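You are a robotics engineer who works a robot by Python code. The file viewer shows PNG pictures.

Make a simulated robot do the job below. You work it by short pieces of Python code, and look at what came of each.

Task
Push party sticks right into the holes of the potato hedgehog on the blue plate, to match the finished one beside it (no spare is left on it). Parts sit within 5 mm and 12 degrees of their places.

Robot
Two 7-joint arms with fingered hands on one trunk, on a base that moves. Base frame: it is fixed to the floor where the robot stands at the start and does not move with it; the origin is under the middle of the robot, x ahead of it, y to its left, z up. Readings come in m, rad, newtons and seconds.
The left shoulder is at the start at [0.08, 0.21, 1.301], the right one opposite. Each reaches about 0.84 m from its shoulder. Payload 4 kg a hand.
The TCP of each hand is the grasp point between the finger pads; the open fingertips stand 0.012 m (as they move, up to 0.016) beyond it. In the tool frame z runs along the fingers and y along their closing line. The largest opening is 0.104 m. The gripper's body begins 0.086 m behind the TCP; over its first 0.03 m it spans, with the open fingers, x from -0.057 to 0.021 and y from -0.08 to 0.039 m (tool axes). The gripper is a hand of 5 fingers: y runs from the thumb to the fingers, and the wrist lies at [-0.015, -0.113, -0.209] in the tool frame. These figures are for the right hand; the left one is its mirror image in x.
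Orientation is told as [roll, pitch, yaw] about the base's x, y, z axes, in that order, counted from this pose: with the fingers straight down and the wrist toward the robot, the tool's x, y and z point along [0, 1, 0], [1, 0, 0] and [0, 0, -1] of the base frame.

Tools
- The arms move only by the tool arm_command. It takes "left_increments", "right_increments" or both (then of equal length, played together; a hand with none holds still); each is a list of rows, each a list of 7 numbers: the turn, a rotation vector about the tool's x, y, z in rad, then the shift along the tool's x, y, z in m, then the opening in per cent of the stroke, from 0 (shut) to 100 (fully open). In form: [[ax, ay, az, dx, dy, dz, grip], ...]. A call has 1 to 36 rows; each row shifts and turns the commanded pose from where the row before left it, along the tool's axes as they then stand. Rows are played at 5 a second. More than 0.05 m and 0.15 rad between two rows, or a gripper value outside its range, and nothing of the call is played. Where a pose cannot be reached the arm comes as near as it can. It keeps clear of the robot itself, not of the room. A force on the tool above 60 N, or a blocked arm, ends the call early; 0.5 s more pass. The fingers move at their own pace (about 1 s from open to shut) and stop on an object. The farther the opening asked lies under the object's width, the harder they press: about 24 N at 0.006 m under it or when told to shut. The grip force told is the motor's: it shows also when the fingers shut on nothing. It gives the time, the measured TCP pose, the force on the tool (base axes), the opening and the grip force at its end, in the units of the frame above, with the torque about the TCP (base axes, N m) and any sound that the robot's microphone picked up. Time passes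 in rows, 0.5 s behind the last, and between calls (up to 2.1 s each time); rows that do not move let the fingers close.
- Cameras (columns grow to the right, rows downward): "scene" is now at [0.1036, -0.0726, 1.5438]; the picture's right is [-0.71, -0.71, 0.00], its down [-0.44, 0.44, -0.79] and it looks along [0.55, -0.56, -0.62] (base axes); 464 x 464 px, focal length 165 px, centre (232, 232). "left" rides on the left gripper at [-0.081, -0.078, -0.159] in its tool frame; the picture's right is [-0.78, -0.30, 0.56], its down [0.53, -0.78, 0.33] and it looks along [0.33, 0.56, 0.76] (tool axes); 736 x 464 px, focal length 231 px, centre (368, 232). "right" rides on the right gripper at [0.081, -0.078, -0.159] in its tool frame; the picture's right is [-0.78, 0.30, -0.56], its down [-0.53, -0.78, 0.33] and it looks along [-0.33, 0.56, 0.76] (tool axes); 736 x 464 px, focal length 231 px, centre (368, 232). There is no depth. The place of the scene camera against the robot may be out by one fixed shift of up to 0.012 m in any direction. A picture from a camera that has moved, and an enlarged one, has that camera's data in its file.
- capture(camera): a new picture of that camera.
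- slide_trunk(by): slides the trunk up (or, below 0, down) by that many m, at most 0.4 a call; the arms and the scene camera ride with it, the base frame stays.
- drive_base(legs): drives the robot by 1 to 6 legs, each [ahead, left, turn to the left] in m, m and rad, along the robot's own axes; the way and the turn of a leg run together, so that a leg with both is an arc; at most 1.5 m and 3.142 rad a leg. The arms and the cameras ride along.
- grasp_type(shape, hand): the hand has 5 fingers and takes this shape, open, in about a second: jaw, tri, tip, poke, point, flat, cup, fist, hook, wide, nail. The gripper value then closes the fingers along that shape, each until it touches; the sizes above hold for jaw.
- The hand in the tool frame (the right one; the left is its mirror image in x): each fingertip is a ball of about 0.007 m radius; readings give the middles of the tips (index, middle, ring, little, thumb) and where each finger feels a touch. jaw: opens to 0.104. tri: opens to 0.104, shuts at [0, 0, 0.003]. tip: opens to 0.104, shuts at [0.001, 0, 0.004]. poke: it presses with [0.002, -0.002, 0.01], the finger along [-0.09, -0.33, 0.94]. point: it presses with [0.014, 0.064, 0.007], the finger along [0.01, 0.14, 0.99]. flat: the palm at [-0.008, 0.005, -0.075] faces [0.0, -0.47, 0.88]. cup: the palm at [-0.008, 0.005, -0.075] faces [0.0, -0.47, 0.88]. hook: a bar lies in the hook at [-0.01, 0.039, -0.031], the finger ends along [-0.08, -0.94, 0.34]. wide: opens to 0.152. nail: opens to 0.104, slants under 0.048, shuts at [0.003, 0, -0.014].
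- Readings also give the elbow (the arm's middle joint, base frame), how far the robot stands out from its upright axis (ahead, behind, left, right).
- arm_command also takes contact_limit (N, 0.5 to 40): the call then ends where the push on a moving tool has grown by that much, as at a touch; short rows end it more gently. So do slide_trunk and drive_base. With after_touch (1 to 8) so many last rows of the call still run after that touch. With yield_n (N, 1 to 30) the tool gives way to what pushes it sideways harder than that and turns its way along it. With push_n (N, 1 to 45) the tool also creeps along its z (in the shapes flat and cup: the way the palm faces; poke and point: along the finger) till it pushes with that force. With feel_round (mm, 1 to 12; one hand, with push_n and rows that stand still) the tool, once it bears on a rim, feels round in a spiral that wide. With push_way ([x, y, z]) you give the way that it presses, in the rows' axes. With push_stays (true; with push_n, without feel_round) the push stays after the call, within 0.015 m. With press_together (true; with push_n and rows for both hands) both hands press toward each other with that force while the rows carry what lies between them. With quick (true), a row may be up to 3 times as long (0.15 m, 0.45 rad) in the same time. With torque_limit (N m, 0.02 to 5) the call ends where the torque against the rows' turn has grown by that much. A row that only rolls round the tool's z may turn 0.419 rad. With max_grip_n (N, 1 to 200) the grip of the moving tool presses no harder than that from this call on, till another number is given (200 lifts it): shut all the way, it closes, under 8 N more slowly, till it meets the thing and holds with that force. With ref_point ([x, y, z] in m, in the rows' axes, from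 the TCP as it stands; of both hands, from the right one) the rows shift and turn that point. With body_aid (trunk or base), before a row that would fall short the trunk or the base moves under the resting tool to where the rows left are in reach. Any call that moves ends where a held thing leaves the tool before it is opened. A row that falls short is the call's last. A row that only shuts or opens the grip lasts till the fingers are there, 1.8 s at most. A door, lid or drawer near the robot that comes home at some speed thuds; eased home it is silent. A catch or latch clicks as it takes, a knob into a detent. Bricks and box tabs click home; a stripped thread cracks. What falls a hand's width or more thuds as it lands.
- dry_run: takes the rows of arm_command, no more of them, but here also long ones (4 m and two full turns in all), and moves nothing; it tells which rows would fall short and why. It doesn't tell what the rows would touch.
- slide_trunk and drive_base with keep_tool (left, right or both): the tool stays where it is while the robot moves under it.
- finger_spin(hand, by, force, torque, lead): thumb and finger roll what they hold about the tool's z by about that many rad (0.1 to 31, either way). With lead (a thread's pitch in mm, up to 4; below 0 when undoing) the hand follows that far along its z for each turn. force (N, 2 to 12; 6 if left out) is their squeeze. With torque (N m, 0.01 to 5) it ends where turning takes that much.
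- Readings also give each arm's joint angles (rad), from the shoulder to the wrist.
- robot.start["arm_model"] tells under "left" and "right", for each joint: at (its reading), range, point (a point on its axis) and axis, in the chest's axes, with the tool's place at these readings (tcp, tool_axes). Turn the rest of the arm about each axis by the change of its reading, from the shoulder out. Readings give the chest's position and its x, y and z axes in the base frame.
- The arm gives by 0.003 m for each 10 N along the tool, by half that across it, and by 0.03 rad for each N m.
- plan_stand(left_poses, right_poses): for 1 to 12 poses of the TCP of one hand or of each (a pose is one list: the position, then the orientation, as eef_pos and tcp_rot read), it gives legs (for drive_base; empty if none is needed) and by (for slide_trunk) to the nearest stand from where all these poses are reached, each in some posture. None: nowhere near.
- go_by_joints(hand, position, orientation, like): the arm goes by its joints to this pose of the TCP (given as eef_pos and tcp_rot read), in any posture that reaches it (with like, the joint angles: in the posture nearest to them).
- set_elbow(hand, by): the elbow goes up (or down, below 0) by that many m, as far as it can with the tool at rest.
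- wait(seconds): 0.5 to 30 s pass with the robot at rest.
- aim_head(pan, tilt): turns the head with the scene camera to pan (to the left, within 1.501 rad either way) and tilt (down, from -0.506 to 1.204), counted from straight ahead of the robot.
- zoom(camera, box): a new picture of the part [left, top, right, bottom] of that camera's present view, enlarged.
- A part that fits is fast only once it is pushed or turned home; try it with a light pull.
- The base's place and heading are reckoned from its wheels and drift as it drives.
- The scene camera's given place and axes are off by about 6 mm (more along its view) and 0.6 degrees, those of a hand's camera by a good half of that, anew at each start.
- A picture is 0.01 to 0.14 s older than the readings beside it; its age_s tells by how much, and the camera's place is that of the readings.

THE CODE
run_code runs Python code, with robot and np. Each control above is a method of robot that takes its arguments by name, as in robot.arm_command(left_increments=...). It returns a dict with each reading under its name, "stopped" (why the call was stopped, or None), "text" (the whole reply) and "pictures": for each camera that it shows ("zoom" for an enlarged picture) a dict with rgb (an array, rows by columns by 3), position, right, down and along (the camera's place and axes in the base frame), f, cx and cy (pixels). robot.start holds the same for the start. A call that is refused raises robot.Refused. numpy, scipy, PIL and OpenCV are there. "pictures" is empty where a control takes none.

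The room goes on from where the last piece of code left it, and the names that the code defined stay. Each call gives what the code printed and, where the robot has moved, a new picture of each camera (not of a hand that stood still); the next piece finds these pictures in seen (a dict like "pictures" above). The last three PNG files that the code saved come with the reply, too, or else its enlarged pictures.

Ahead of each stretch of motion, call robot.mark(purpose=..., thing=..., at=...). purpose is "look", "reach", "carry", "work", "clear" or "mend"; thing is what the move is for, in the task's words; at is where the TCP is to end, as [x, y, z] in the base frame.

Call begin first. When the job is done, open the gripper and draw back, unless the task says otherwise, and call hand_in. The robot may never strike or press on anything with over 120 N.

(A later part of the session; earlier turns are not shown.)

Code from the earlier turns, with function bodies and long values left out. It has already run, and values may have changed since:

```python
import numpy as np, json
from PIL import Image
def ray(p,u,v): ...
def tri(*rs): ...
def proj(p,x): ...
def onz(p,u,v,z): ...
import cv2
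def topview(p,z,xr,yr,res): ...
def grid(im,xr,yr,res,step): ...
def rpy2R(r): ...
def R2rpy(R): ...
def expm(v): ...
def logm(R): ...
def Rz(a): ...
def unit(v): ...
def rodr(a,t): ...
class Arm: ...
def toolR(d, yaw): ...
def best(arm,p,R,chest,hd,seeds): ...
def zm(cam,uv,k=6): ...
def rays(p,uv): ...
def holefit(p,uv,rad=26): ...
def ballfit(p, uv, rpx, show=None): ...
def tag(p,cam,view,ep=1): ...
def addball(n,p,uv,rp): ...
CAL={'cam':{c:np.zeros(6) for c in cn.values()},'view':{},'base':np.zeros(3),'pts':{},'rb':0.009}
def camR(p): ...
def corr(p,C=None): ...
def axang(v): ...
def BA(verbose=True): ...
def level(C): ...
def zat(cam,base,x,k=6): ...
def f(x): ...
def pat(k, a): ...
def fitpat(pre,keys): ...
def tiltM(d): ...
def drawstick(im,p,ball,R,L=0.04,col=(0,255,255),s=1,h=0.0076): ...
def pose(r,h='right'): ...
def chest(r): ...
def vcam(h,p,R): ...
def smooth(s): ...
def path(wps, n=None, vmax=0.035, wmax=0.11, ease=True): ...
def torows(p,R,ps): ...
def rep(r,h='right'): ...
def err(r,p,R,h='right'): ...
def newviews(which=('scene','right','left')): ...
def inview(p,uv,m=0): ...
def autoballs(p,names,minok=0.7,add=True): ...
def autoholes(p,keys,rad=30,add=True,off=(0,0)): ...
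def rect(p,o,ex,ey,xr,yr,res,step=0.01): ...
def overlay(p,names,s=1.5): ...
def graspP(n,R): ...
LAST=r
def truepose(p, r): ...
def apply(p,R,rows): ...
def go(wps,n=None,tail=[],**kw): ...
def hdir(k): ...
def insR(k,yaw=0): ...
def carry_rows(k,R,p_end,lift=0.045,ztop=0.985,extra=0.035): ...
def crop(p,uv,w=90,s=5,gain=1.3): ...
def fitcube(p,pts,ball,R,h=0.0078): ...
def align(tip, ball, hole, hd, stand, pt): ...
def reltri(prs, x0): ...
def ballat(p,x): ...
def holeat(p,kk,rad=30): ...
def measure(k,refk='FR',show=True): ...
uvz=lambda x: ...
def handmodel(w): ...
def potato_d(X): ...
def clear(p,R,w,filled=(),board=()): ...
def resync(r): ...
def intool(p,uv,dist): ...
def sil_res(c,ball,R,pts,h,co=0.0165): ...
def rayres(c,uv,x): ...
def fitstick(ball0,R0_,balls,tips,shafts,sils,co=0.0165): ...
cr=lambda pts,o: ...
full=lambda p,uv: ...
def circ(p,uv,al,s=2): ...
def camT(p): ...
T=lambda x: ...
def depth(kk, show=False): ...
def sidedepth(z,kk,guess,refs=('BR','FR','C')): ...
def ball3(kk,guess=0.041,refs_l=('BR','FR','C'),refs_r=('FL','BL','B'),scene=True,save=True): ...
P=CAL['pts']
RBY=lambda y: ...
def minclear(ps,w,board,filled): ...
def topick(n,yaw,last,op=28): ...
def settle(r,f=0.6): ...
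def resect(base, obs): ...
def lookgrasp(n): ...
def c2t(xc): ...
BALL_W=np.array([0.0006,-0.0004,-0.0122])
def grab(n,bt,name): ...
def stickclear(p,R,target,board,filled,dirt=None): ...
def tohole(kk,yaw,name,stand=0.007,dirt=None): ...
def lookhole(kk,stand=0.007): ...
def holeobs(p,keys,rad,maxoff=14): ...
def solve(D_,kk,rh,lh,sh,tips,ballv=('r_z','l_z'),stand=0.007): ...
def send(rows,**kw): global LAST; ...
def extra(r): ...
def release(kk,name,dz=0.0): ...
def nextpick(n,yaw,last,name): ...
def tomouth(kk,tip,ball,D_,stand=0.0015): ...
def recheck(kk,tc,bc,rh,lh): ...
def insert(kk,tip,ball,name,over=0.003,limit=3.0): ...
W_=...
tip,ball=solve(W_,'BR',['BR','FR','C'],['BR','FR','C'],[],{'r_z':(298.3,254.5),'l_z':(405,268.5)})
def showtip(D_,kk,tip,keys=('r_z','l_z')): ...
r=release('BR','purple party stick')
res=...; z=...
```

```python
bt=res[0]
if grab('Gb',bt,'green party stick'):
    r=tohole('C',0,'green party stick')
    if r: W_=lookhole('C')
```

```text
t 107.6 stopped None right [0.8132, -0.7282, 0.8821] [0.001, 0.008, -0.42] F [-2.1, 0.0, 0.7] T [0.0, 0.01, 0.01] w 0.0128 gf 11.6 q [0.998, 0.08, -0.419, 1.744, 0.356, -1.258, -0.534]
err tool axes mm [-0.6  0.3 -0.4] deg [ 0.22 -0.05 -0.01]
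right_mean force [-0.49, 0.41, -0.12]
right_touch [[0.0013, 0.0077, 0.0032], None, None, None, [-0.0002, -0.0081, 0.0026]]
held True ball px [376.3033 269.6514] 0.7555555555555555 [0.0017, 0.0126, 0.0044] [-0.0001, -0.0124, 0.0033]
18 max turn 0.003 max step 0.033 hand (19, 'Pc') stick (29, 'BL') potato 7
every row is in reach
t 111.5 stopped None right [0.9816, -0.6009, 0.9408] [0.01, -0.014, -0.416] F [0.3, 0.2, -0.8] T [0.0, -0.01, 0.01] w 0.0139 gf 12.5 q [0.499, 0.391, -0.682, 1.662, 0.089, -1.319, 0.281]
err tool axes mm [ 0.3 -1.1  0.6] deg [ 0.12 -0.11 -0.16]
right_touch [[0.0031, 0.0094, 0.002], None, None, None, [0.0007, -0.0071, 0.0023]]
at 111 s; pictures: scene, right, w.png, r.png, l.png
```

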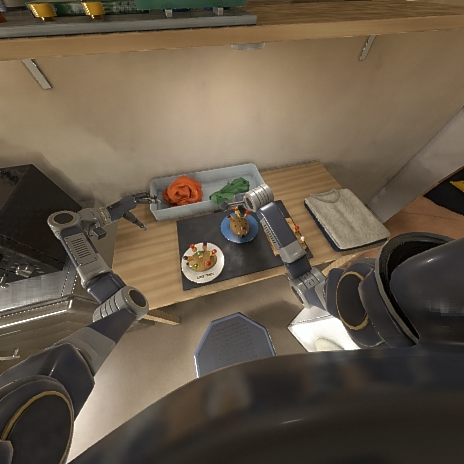

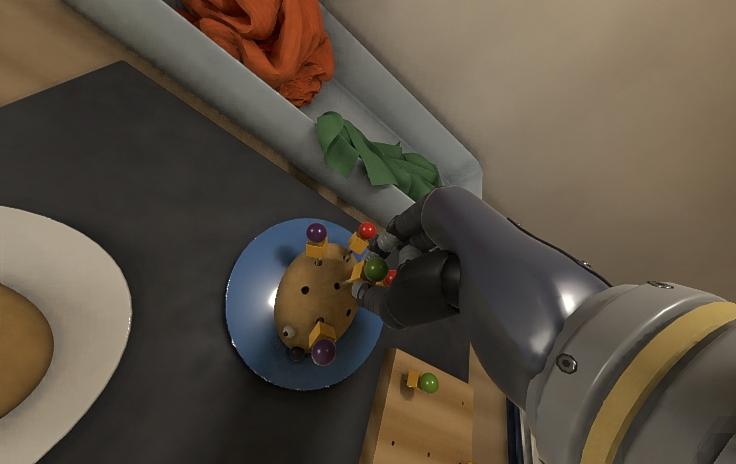

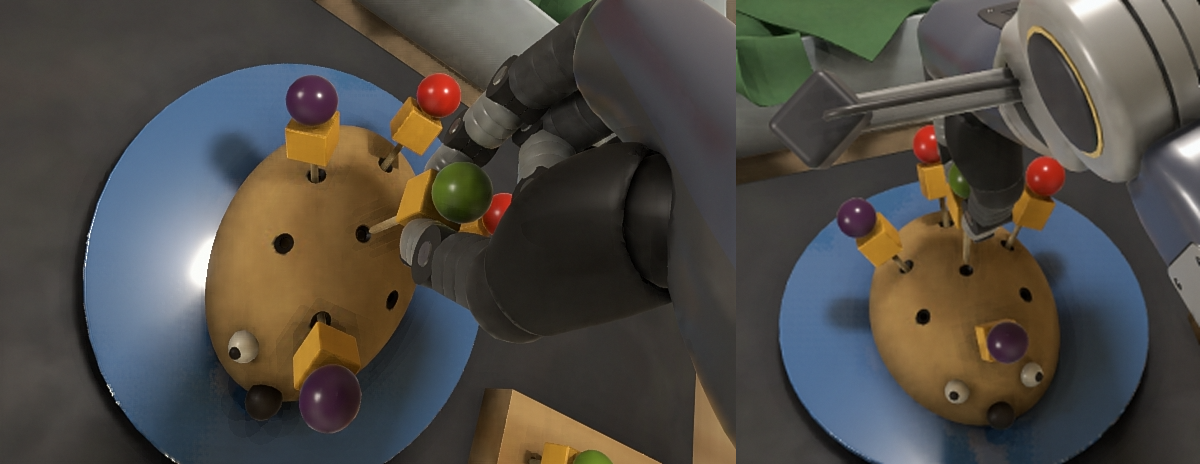

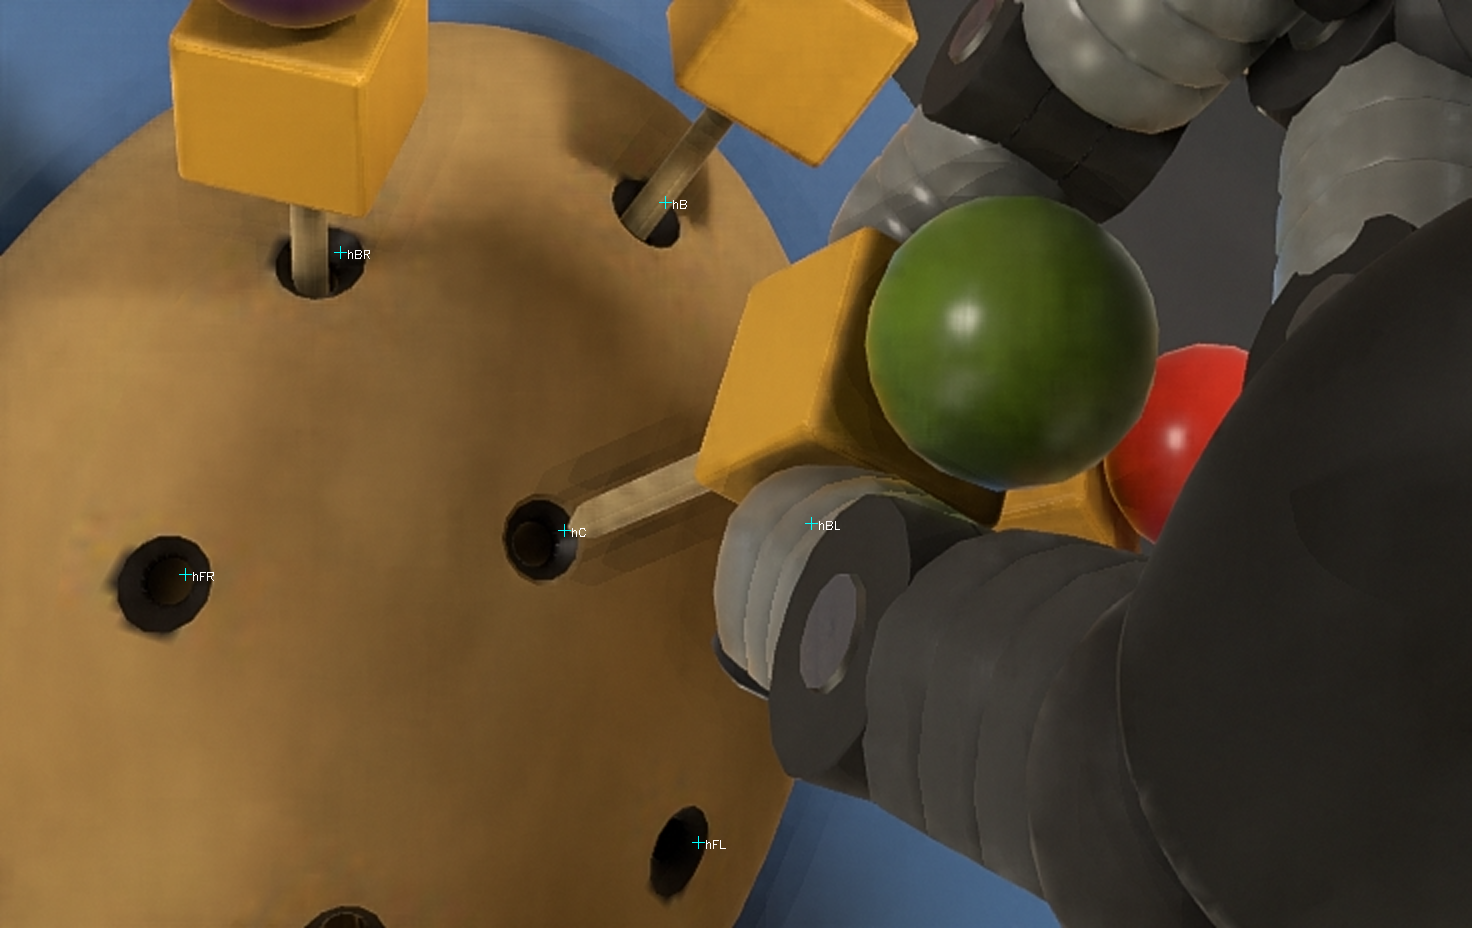

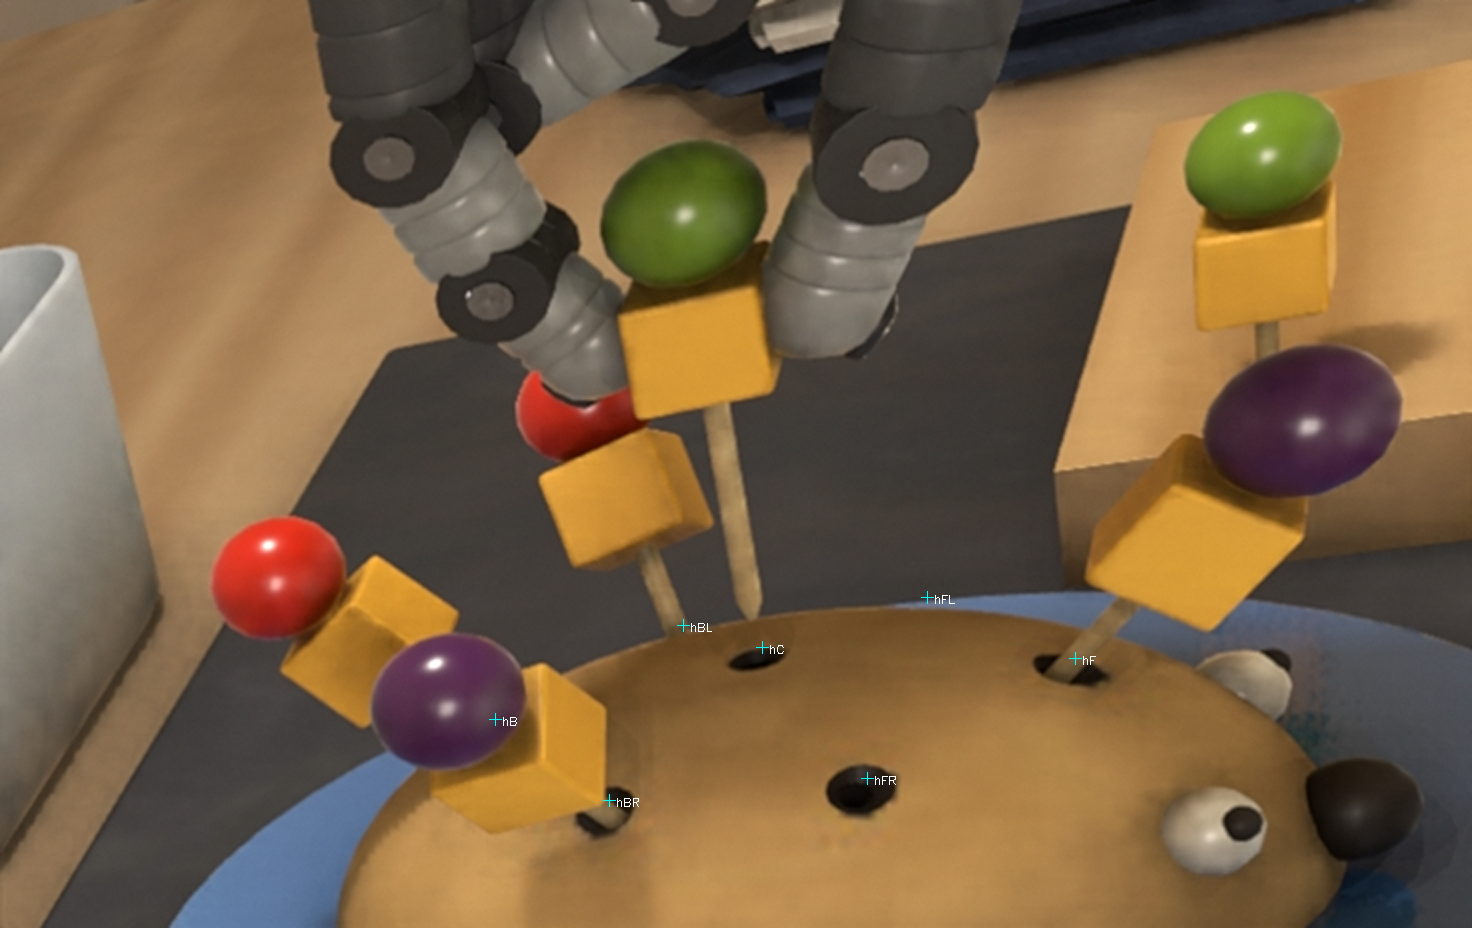

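```python
tip,ball=solve(W_,'C',['FR','C','FL'],['FR','C'],['FR','FL'],{'r_z':(282,266),'l_z':(377,309.7),'s_z':(230,264)})
showtip(W_,'C',tip,('r_z','l_z','s_z'))
```

```text
46r FR [-4.9  2.4] (19.8, 21.8)
   46r C [-4.8  1.9] (14.7, 18.3)
   46r FL [-4.1  2. ] (9.8, 19.3)
   46r FR [-11.6   5.4] (47.2, 52.3)
   46r C [-11.6   5. ] (35.6, 41.2)
   46r FL [-10.1   5. ] (24.0, 48.5)
right 1.9 7 [ 0.0012 -0.0005  0.0003  0.001   0.0024  0.0003]
   46l FR [-2.9  5.8] (26.0, 35.1)
   46l C [-2.6  5.7] (10.2, 27.6)
left 0.4
   46s FR [1.  0.4] (14.1, 16.4)
   46s FL [1.1 0.4] (10.3, 15.5)
scene 0.0
tip rel hole [ 0.9  -0.85 -6.7 ] [0.0003, 0.0003, 0.0001] ball [  0.58   0.74 -68.31] [0.0, 0.0] [0.84, 1.0] len 61.6
in tool: ball [  1.34   1.39 -11.92] tip [ 1.16 -1.   49.66] ball px [376.7  269.68]
r_z [283.2763 264.9545]
l_z [378.2503 310.0495]
s_z [229.8022 263.8731]
at 111 s; pictures: none, as the robot has not moved
```

```python
r=insert('C',tip,ball,'green party stick')
z=depth('C');s=sidedepth(z,'C',0.040,refs=('FR',))
```

```text
t 114.1 stopped None right [0.9814, -0.6004, 0.9128] [0.002, -0.046, -0.417] F [-1.7, -0.8, 1.8] T [0.01, 0.05, 0.03] w 0.0139 gf 12.4 q [0.511, 0.318, -0.691, 1.623, 0.033, -1.194, 0.269]
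err tool axes mm [ 1.2 -0.3 -2.8] deg [-0.31 -0.21 -0.  ]
right_touch [[0.002, 0.0086, 0.0031], None, None, None, [0.0009, -0.0067, 0.0032]]
went [ 0.4 -0.4 28. ] of 28.0 F [-1.4 -1.2 -1.8]
ball along axis 39.2 mm, off 0.6 mm, ok 0.84 shift [-2.4  5.9]
at 114 s; pictures: scene, right, 316_zoom.png
```

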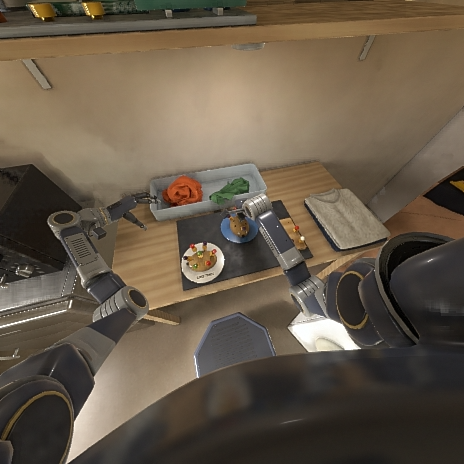

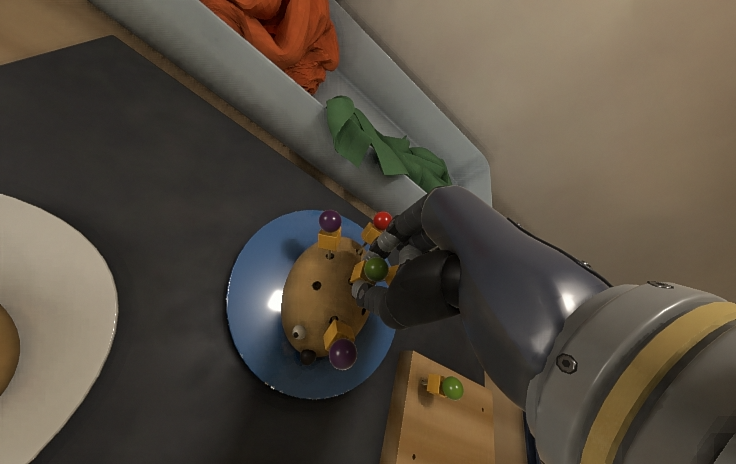

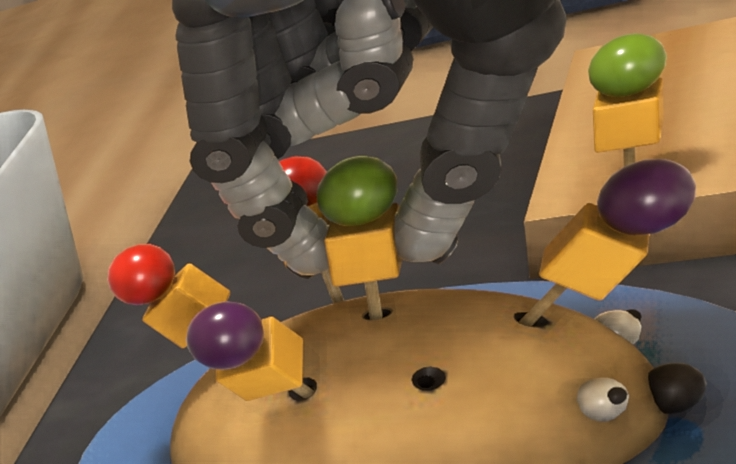

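```python
r=release('C','green party stick',-0.001);print(r['right_width'])
if r['right_width']>0.022:
    res=nextpick('Ga',90,'C','green party stick')
    z=depth('C');sidedepth(z,'C',0.040,refs=('FR',))
```

```text
t 115.8 stopped None right [0.9812, -0.6022, 0.9123] [0.003, -0.043, -0.414] F [0.1, -0.3, 0.0] T [-0.02, 0.0, 0.01] w 0.0289 gf 0.1 q [0.511, 0.316, -0.689, 1.623, 0.035, -1.194, 0.265]
err tool axes mm [-0.6  0.2 -1.2] deg [-0.14 -0.15 -0.17]
0.0289
22 max turn 0.106 max step 0.024 clear (9, 'F') (28, 'C')
every row is in reach
t 120.5 stopped None right [0.8871, -0.7018, 0.8819] [-0.003, 0.0, 1.154] F [1.0, 1.5, 0.4] T [-0.01, 0.02, -0.01] w 0.0305 gf 0.2 q [0.801, 0.747, -0.679, 0.962, 1.077, -1.707, -1.737]
err tool axes mm [ 0.4  0.2 -0.5] deg [-0.   -0.17 -0.11]
used ['Ga', 'Pc'] cost 0.6 view [-0.0001 -0.0004 -0.0009  0.0009 -0.0004 -0.0006]
ball in tool mm [ -1.3959  -0.911  -11.072 ]
ball along axis 39.3 mm, off 0.2 mm, ok 0.96 shift [-2.9  6.6]
at 121 s; pictures: scene, right, 322_zoom.png, 323_zoom.png, 325_zoom.png
```

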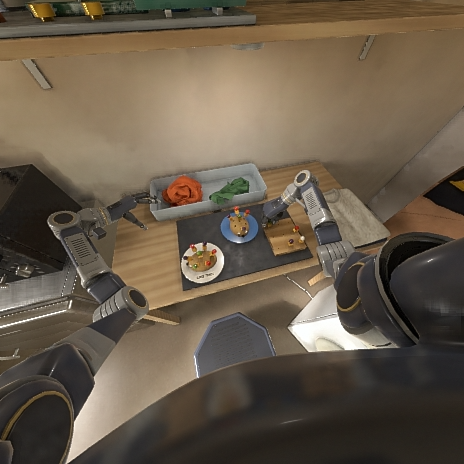

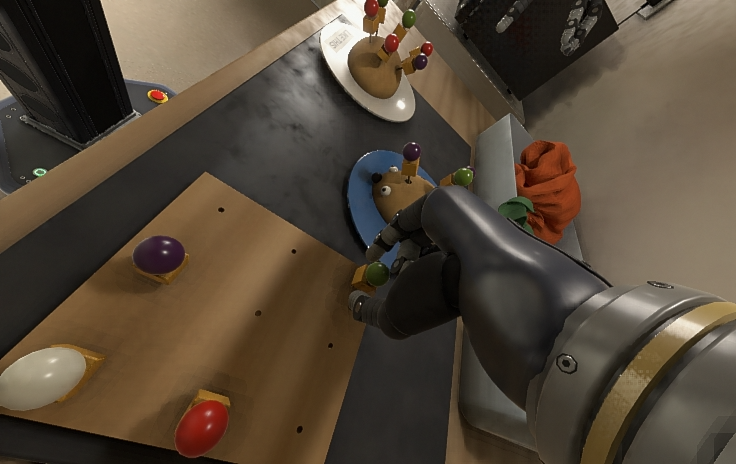

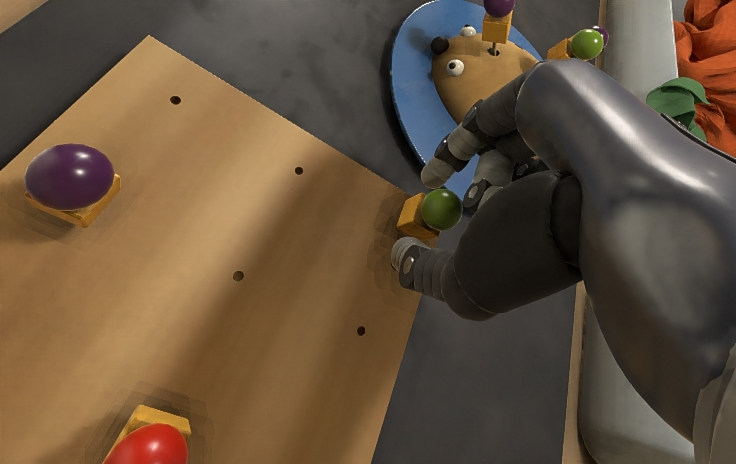

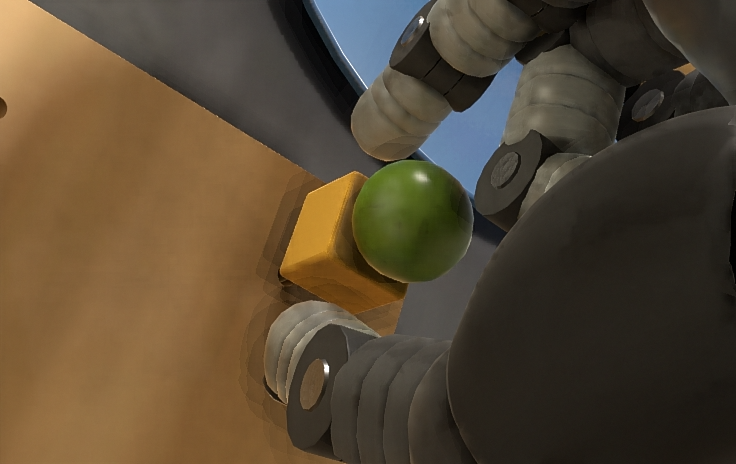

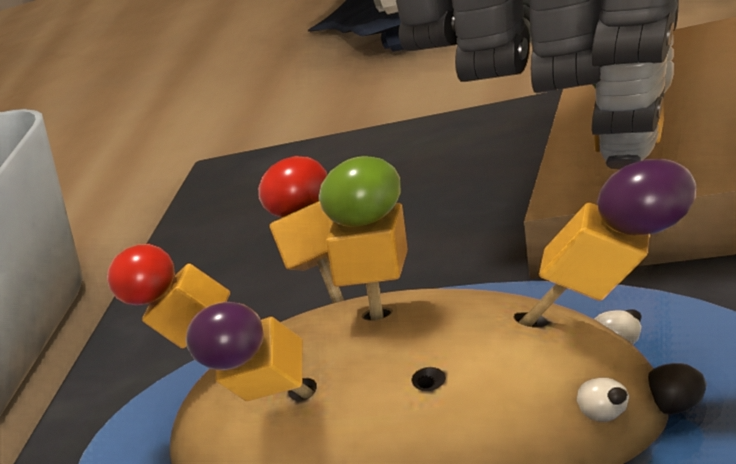

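```python
bt=res[0];DIR_T=unit([0.012,-0.012,1])
if grab('Ga',bt,'green party stick'):
    r=tohole('FL',90,'green party stick')
    if r: W_=lookhole('FL')
```

```text
t 122.6 stopped None right [0.888, -0.7032, 0.8808] [-0.003, 0.0, 1.152] F [-0.1, 0.4, -0.4] T [0.0, 0.01, 0.02] w 0.0137 gf 11.7 q [0.794, 0.756, -0.677, 0.942, 1.08, -1.7, -1.744]
err tool axes mm [ 0.8 -0.3 -0.2] deg [ 0.   -0.07  0.07]
right_mean force [0.12, -0.08, 0.38]
right_touch [[0.001, 0.0082, 0.0037], None, None, None, [-0.0002, -0.008, 0.0029]]
held True ball px [376.5844 270.2439] 0.7777777777777778 [0.0005, 0.0121, 0.004] [0.0005, -0.0129, 0.0021]
16 max turn 0.091 max step 0.029 hand (99, '') stick (28, 'BL') potato 7
every row is in reach
t 126.2 stopped None right [0.9366, -0.6369, 0.9233] [-0.316, -0.508, 1.236] F [0.1, 0.0, 0.3] T [0.03, 0.01, -0.03] w 0.0129 gf 11.8 q [0.784, 0.613, -0.497, 0.96, 1.461, -1.686, -1.976]
err tool axes mm [-2.  -0.3  1.9] deg [-0.2   0.09 -0.1 ]
right_touch [[0.0005, 0.0082, 0.0039], None, None, None, [0.0013, -0.0079, 0.0032]]
at 126 s; pictures: scene, right, w.png, r.png, l.png
```

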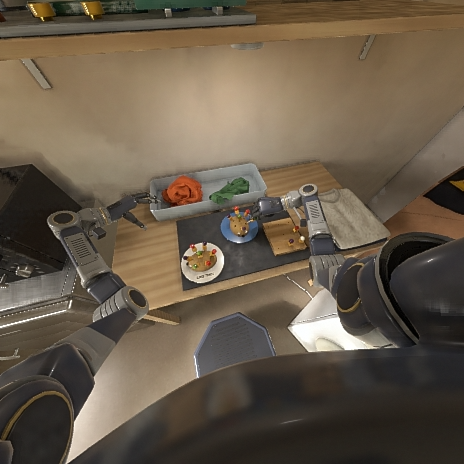

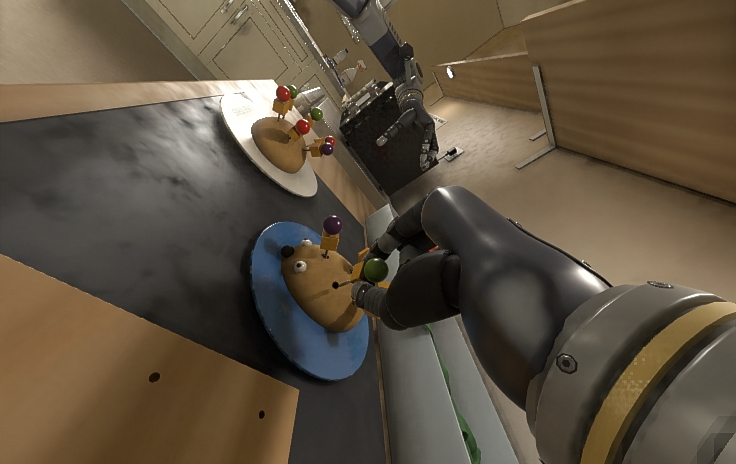

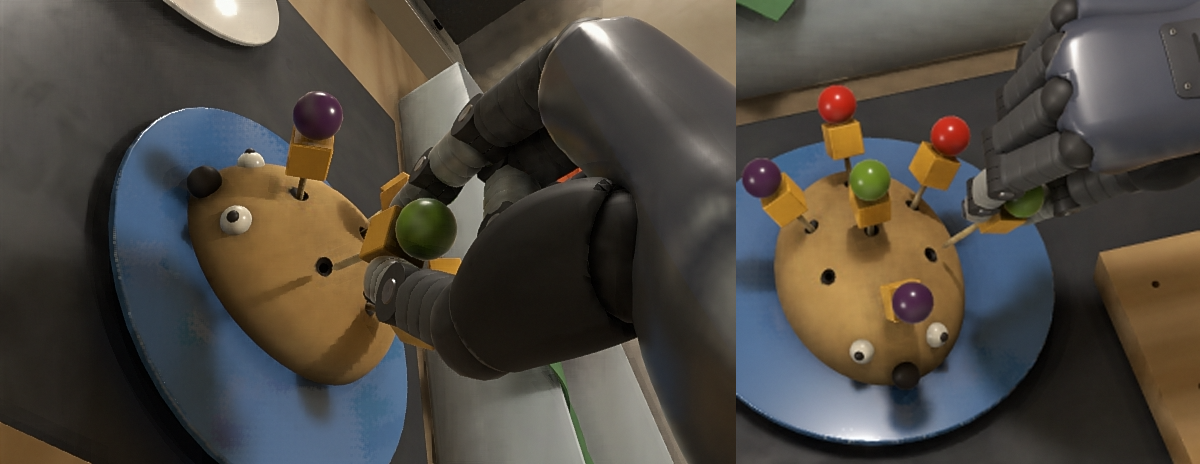

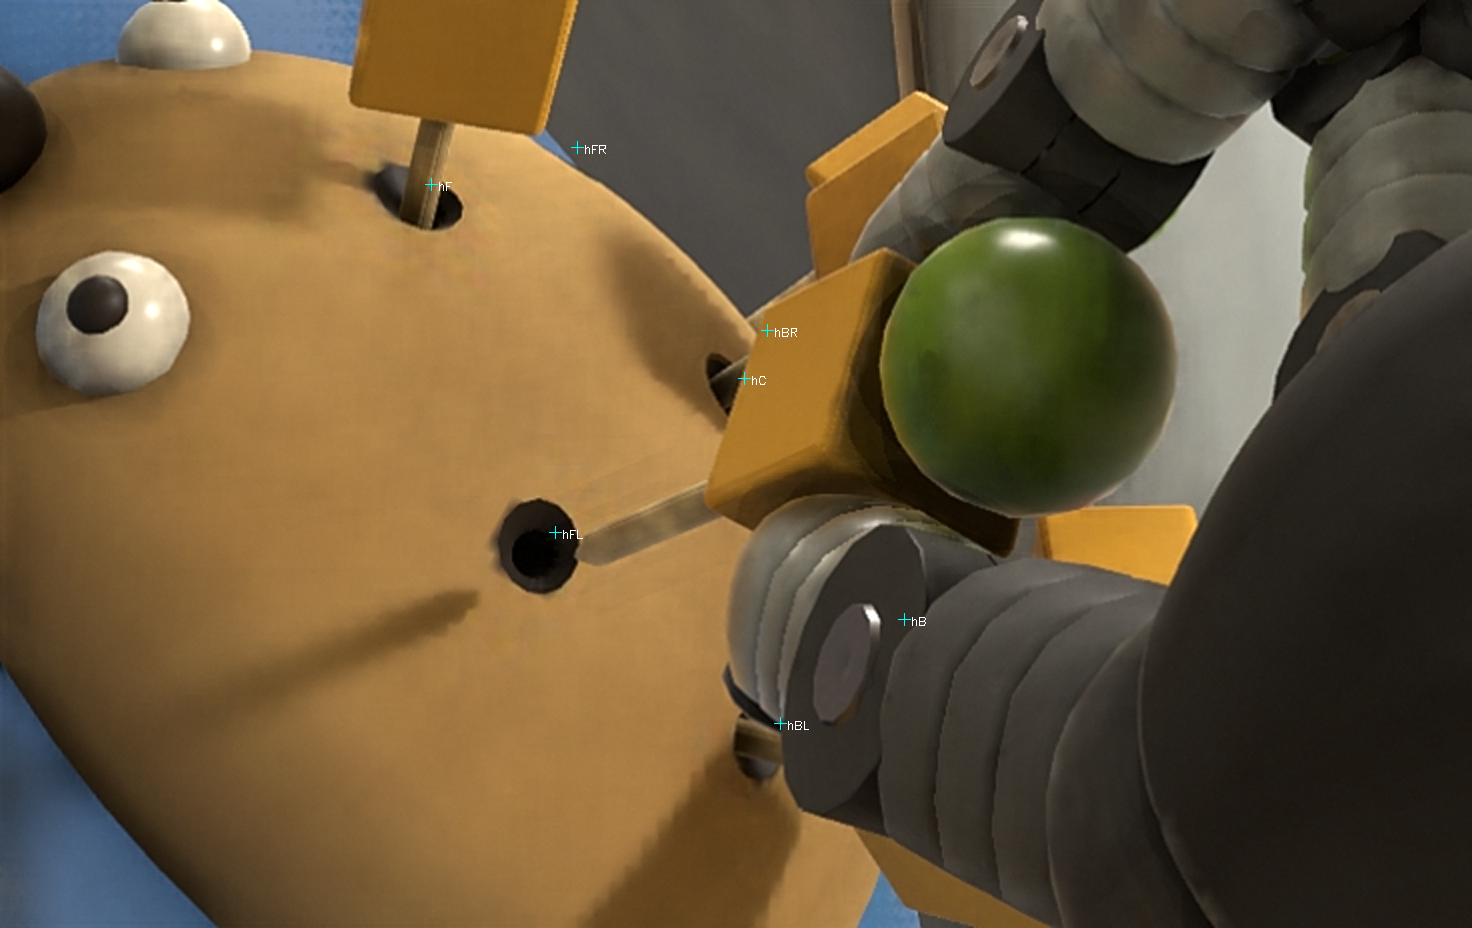

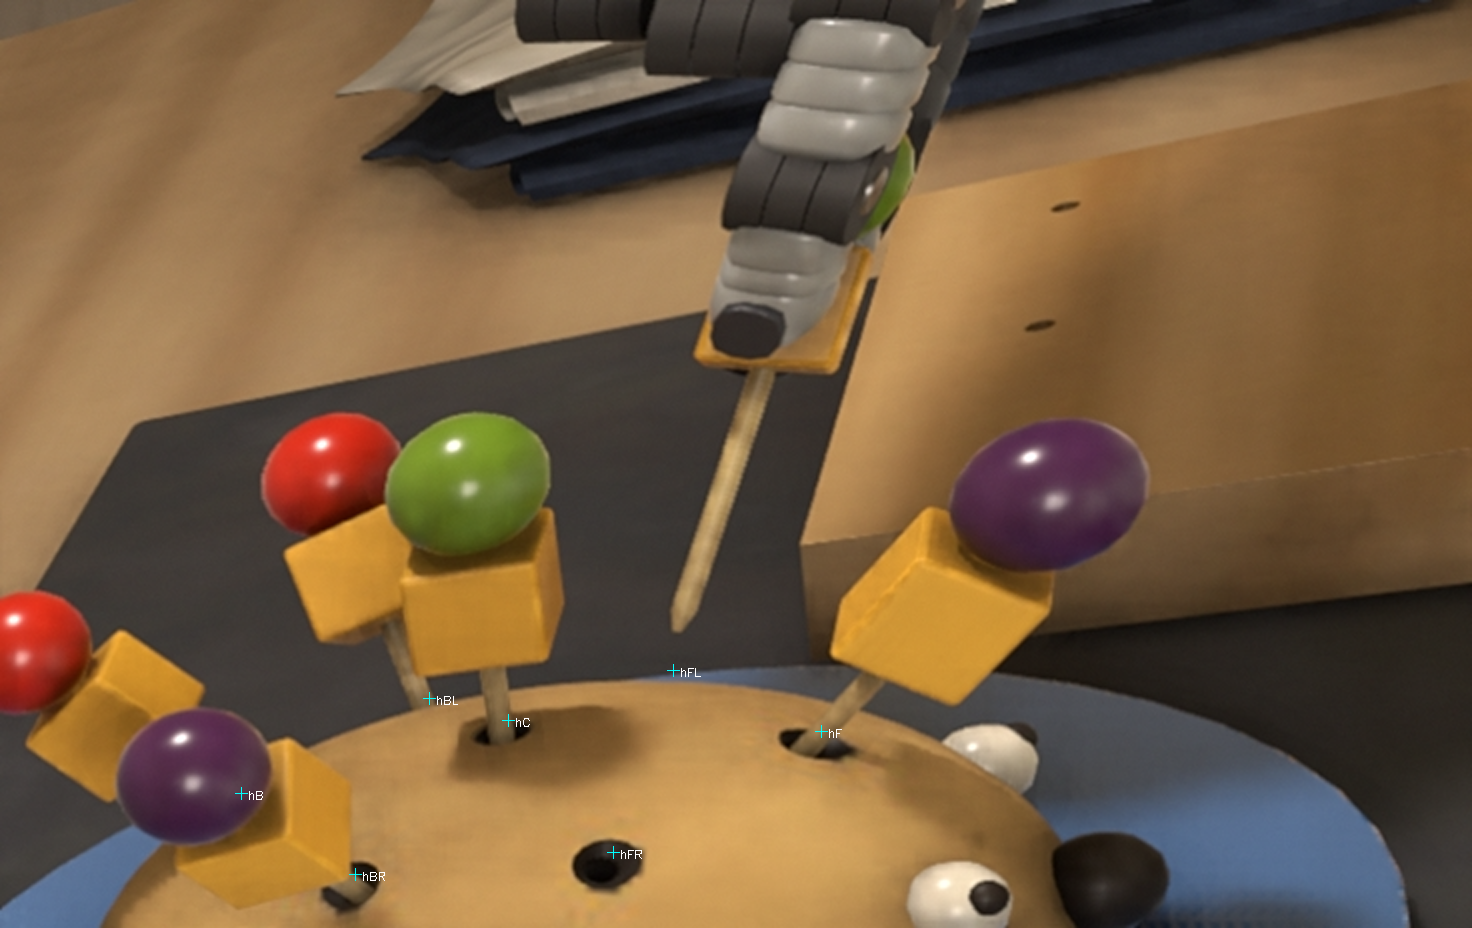

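```python
def solve2(D_,kk,rh,lh,sh,tips,shafts,ballv=('r_z',)):
    P=CAL['pts']
    o=holeobs(D_['r_w'],rh,18)+holeobs(D_['r_z'],rh,36)
    p=D_['r_w'];c=corr(p);w=P['nose']-c['position'];b=ballfit(p,proj(c,P['nose']),p['f']*0.0063/np.linalg.norm(w));print('nose',b[0]-proj(c,P['nose']),b[2])
    if b[2]>0.7: o.append(('nose',p,b[0]))
    print('right',resect(D_['r'],o).cost.round(1),len(o),CAL['view'][D_['r']['view']])
    print('left',resect(D_['l'],holeobs(D_['l_z'],lh,30)).cost.round(1))
    if sh: print('scene',resect(D_['s'],holeobs(D_['s_z'],sh,16,6)).cost.round(1))
    tip,e=tri(*[ray(corr(D_[a]),*uv) for a,uv in tips.items()]);print('tri tip',(insR(kk).T@(tip-P['h'+kk])*1000).round(2),e)
    pr_,Rr=pose(LAST);b0=pr_+Rr@BALL_W;bs_=[ballat(D_[a],b0) for a in ballv]
    ball,tip,Rs=fitstick(b0,Rr,[(D_[a],b[0],.0002) for a,b in zip(ballv,bs_)],[(D_[a],uv,.0004 if a[0]=='s' else .0002) for a,uv in tips.items()],[(D_[a],uv,.0003) for a,uv in shafts.items()],[])
    Rk=insR(kk);o_,C_=camT(D_['r'])
    print('tip rel hole',(Rk.T@(tip-P['h'+kk])*1000).round(2),'ball',(Rk.T@(ball-P['h'+kk])*1000).round(2),[round(b[2],2) for b in bs_])
    print('in tool: ball',(c2t(C_.T@(ball-o_))*1000).round(2),'tip',(c2t(C_.T@(tip-o_))*1000).round(2))
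    return tip,ball
tip,ball=solve2(W_,'FL',['FL'],['FR'],['FR','FL'],{'r_z':(287,277.5),'l_z':(338.5,316),'s_z':(209,246.5)},{'l_z':(380.5,187.5)})
```

```text
51r FL [-3.8  2.9] (17.2, 18.7)
   51r FL [-8.6  7. ] (42.4, 46.8)
nose [-3.3556  2.531 ] 0.9222222222222223
right 1.3 3 [ 0.0009 -0.0007  0.0001  0.0017  0.0016 -0.001 ]
   51l FR [-2.9  6.5] (25.6, 34.7)
left 0.5
   51s FR [0.8 0.4] (13.8, 16.4)
   51s FL [1.  0.5] (10.2, 15.7)
scene 0.0
tri tip [-2.45  0.79 -7.61] [0.0007, 0.0005, 0.0007]
fit cost 7.7 h 0.0073 L 0.0614 co 0.0165 tip sd uvz [0.1918 0.2032 0.1656]
tip rel hole [-2.11  0.74 -7.28] ball [ -0.52  -0.3  -68.63] [0.86]
in tool: ball [  1.92   0.35 -12.62] tip [ 1.58 -2.27 48.7 ]
at 126 s; pictures: none, as the robot has not moved
```

```python
r=insert('FL',tip,ball,'green party stick',over=0.003,limit=2.5)
D_=newviews(('scene','left'));z=zat('scene',D_['s'],P['hFL']+hdir('FL')*0.02,10);z2=zat('left',D_['l'],P['hFL']+hdir('FL')*0.02,6)
```

```text
t 129.2 stopped stopped in row 12 (right hand): the force on the tool changed by as much as was asked; the commanded pose now lies on the row's line, as far along as the tool got right [0.949, -0.6273, 0.9003] [-0.302, -0.529, 1.238] F [-0.8, 0.0, -0.3] T [-0.01, 0.01, 0.06] w 0.0128 gf 12.0 q [0.721, 0.628, -0.49, 0.84, 1.477, -1.644, -2.046]
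err tool axes mm [-0.9 -0.1 -2.7] deg [ 0.23 -0.07  0.2 ]
right_touch [[0.0013, 0.0079, 0.0035], None, None, None, [0.0014, -0.0076, 0.0029]]
went [ 0.7  0.2 27.8] of 28.3 F [-0.4 -0.8 -0.1]
at 129 s; pictures: scene, right, 343_zoom.png, 344_zoom.png
```

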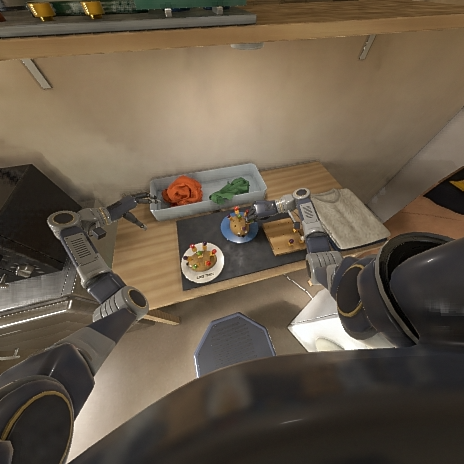

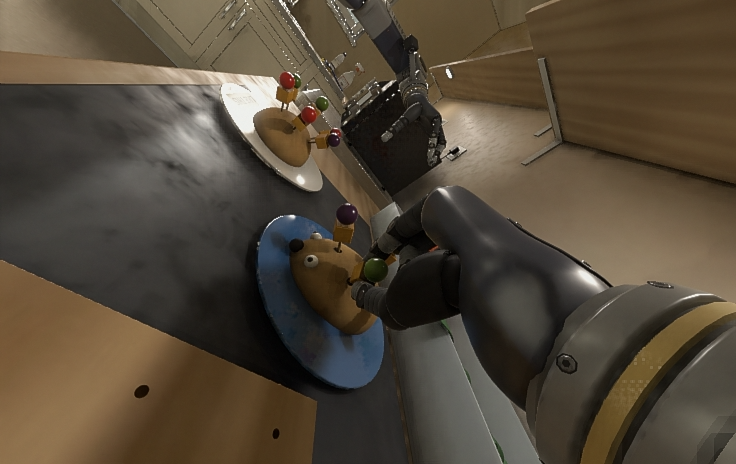

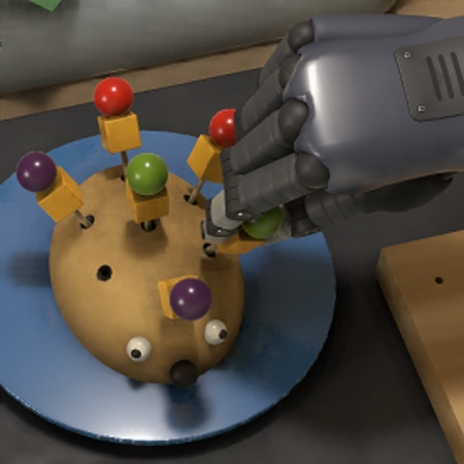

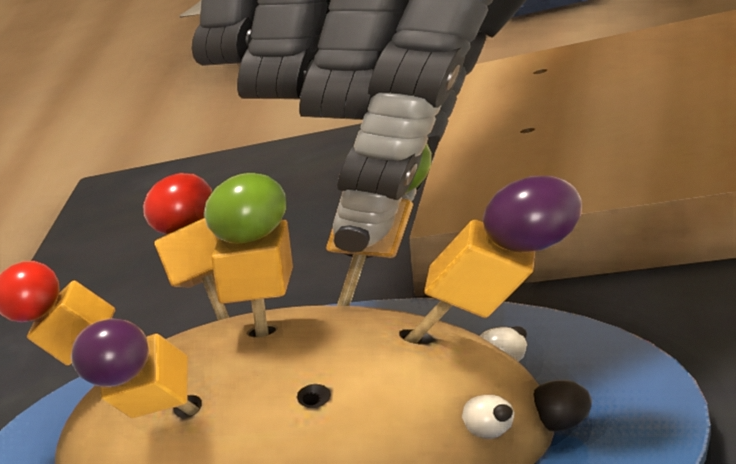

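```python
r=release('FL','green party stick');print(r['right_width'])
if r['right_width']>0.022:
    res=nextpick('Rb',90,'FL','red party stick')
    z=depth('FL');sidedepth(z,'FL',0.040,refs=('FR',))
```

```text
t 130.7 stopped None right [0.9489, -0.6271, 0.9003] [-0.302, -0.529, 1.238] F [0.3, -0.1, -0.5] T [0.01, -0.02, 0.03] w 0.0259 gf 0.0 q [0.721, 0.628, -0.49, 0.84, 1.477, -1.644, -2.046]
err tool axes mm [0.2 0.1 0. ] deg [0. 0. 0.]
right_mean force [0.07, -0.18, 0.14]
0.0259
16 max turn 0.078 max step 0.031 clear (10, 'C') (29, 'FL')
every row is in reach
t 134.4 stopped None right [0.7901, -0.773, 0.8818] [-0.007, -0.005, 1.155] F [-0.8, 0.1, -0.6] T [0.04, -0.04, 0.01] w 0.0275 gf 0.0 q [1.147, 0.848, -0.965, 0.923, 1.274, -1.747, -1.922]
err tool axes mm [ 0.1  2.8 -0.2] deg [-0.29 -0.4  -0.17]
used ['Rb', 'Pc', 'W'] cost 2.9 view [-0.0003  0.0006 -0.0013  0.0007 -0.0005 -0.0032]
ball in tool mm [ -0.0522  -2.4243 -12.0307]
ball along axis 40.2 mm, off 1.6 mm, ok 0.82 shift [-3.   3.9]
at 134 s; pictures: scene, right, 350_zoom.png, 351_zoom.png, 353_zoom.png
```

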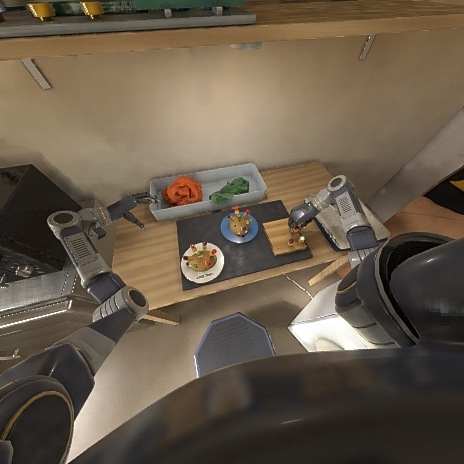

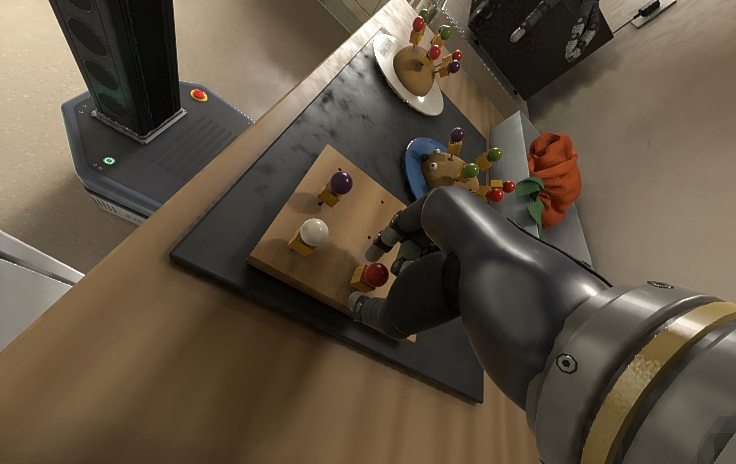

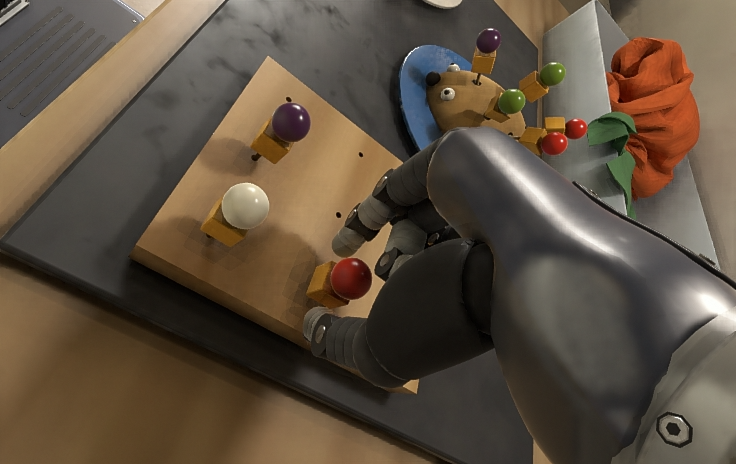

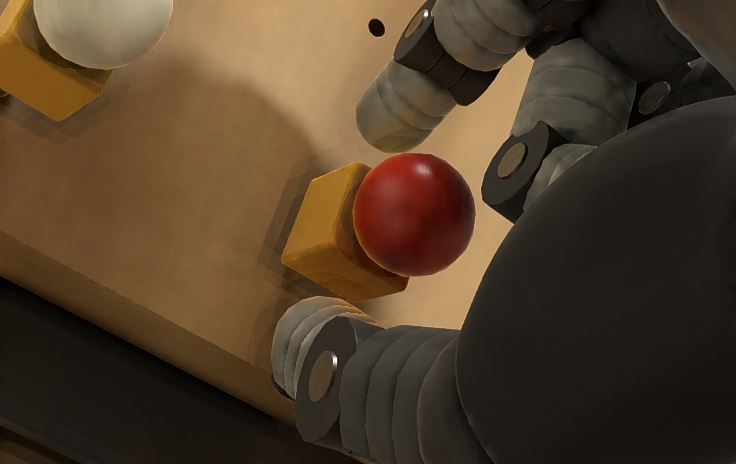

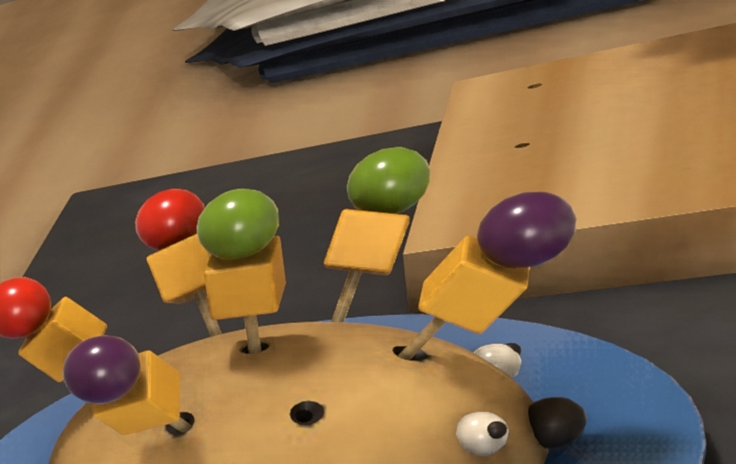

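```python
bt=res[0];DIR_T=unit([0.005,-0.02,1])
if grab('Rb',bt,'red party stick'):
    r=tohole('FR',90,'red party stick')
    if r: W_=lookhole('FR')
```

```text
t 136.3 stopped None right [0.7899, -0.7761, 0.8813] [-0.007, -0.005, 1.155] F [0.4, 1.0, -0.2] T [0.01, 0.0, -0.01] w 0.0118 gf 12.2 q [1.141, 0.855, -0.962, 0.904, 1.276, -1.745, -1.934]
err tool axes mm [-0.4  0.2  0.2] deg [-0.11 -0.16 -0.07]
right_mean force [0.15, 0.99, 0.18]
right_touch [[0.0007, 0.0073, 0.0044], None, None, None, [-0.0002, -0.0081, 0.0023]]
held True ball px [376.7618 272.4302] 0.8888888888888888 [0.0009, 0.0121, 0.0039] [0.0007, -0.0139, 0.0038]
22 max turn 0.047 max step 0.034 hand (99, '') stick (21, 'F') potato 7
every row is in reach
t 141.0 stopped None right [0.9755, -0.5412, 0.9221] [-0.299, 0.473, 1.086] F [0.9, -0.4, -0.4] T [0.01, -0.01, -0.01] w 0.0115 gf 12.0 q [0.571, 0.871, -1.312, 1.477, 0.782, -1.401, -0.853]
err tool axes mm [ 1.5 -0.2  1.8] deg [-0.17  0.15 -0.15]
right_touch [[0.0014, 0.0074, 0.003], None, None, None, [0.0, -0.0084, 0.0022]]
at 141 s; pictures: scene, right, w.png, r.png, l.png
```

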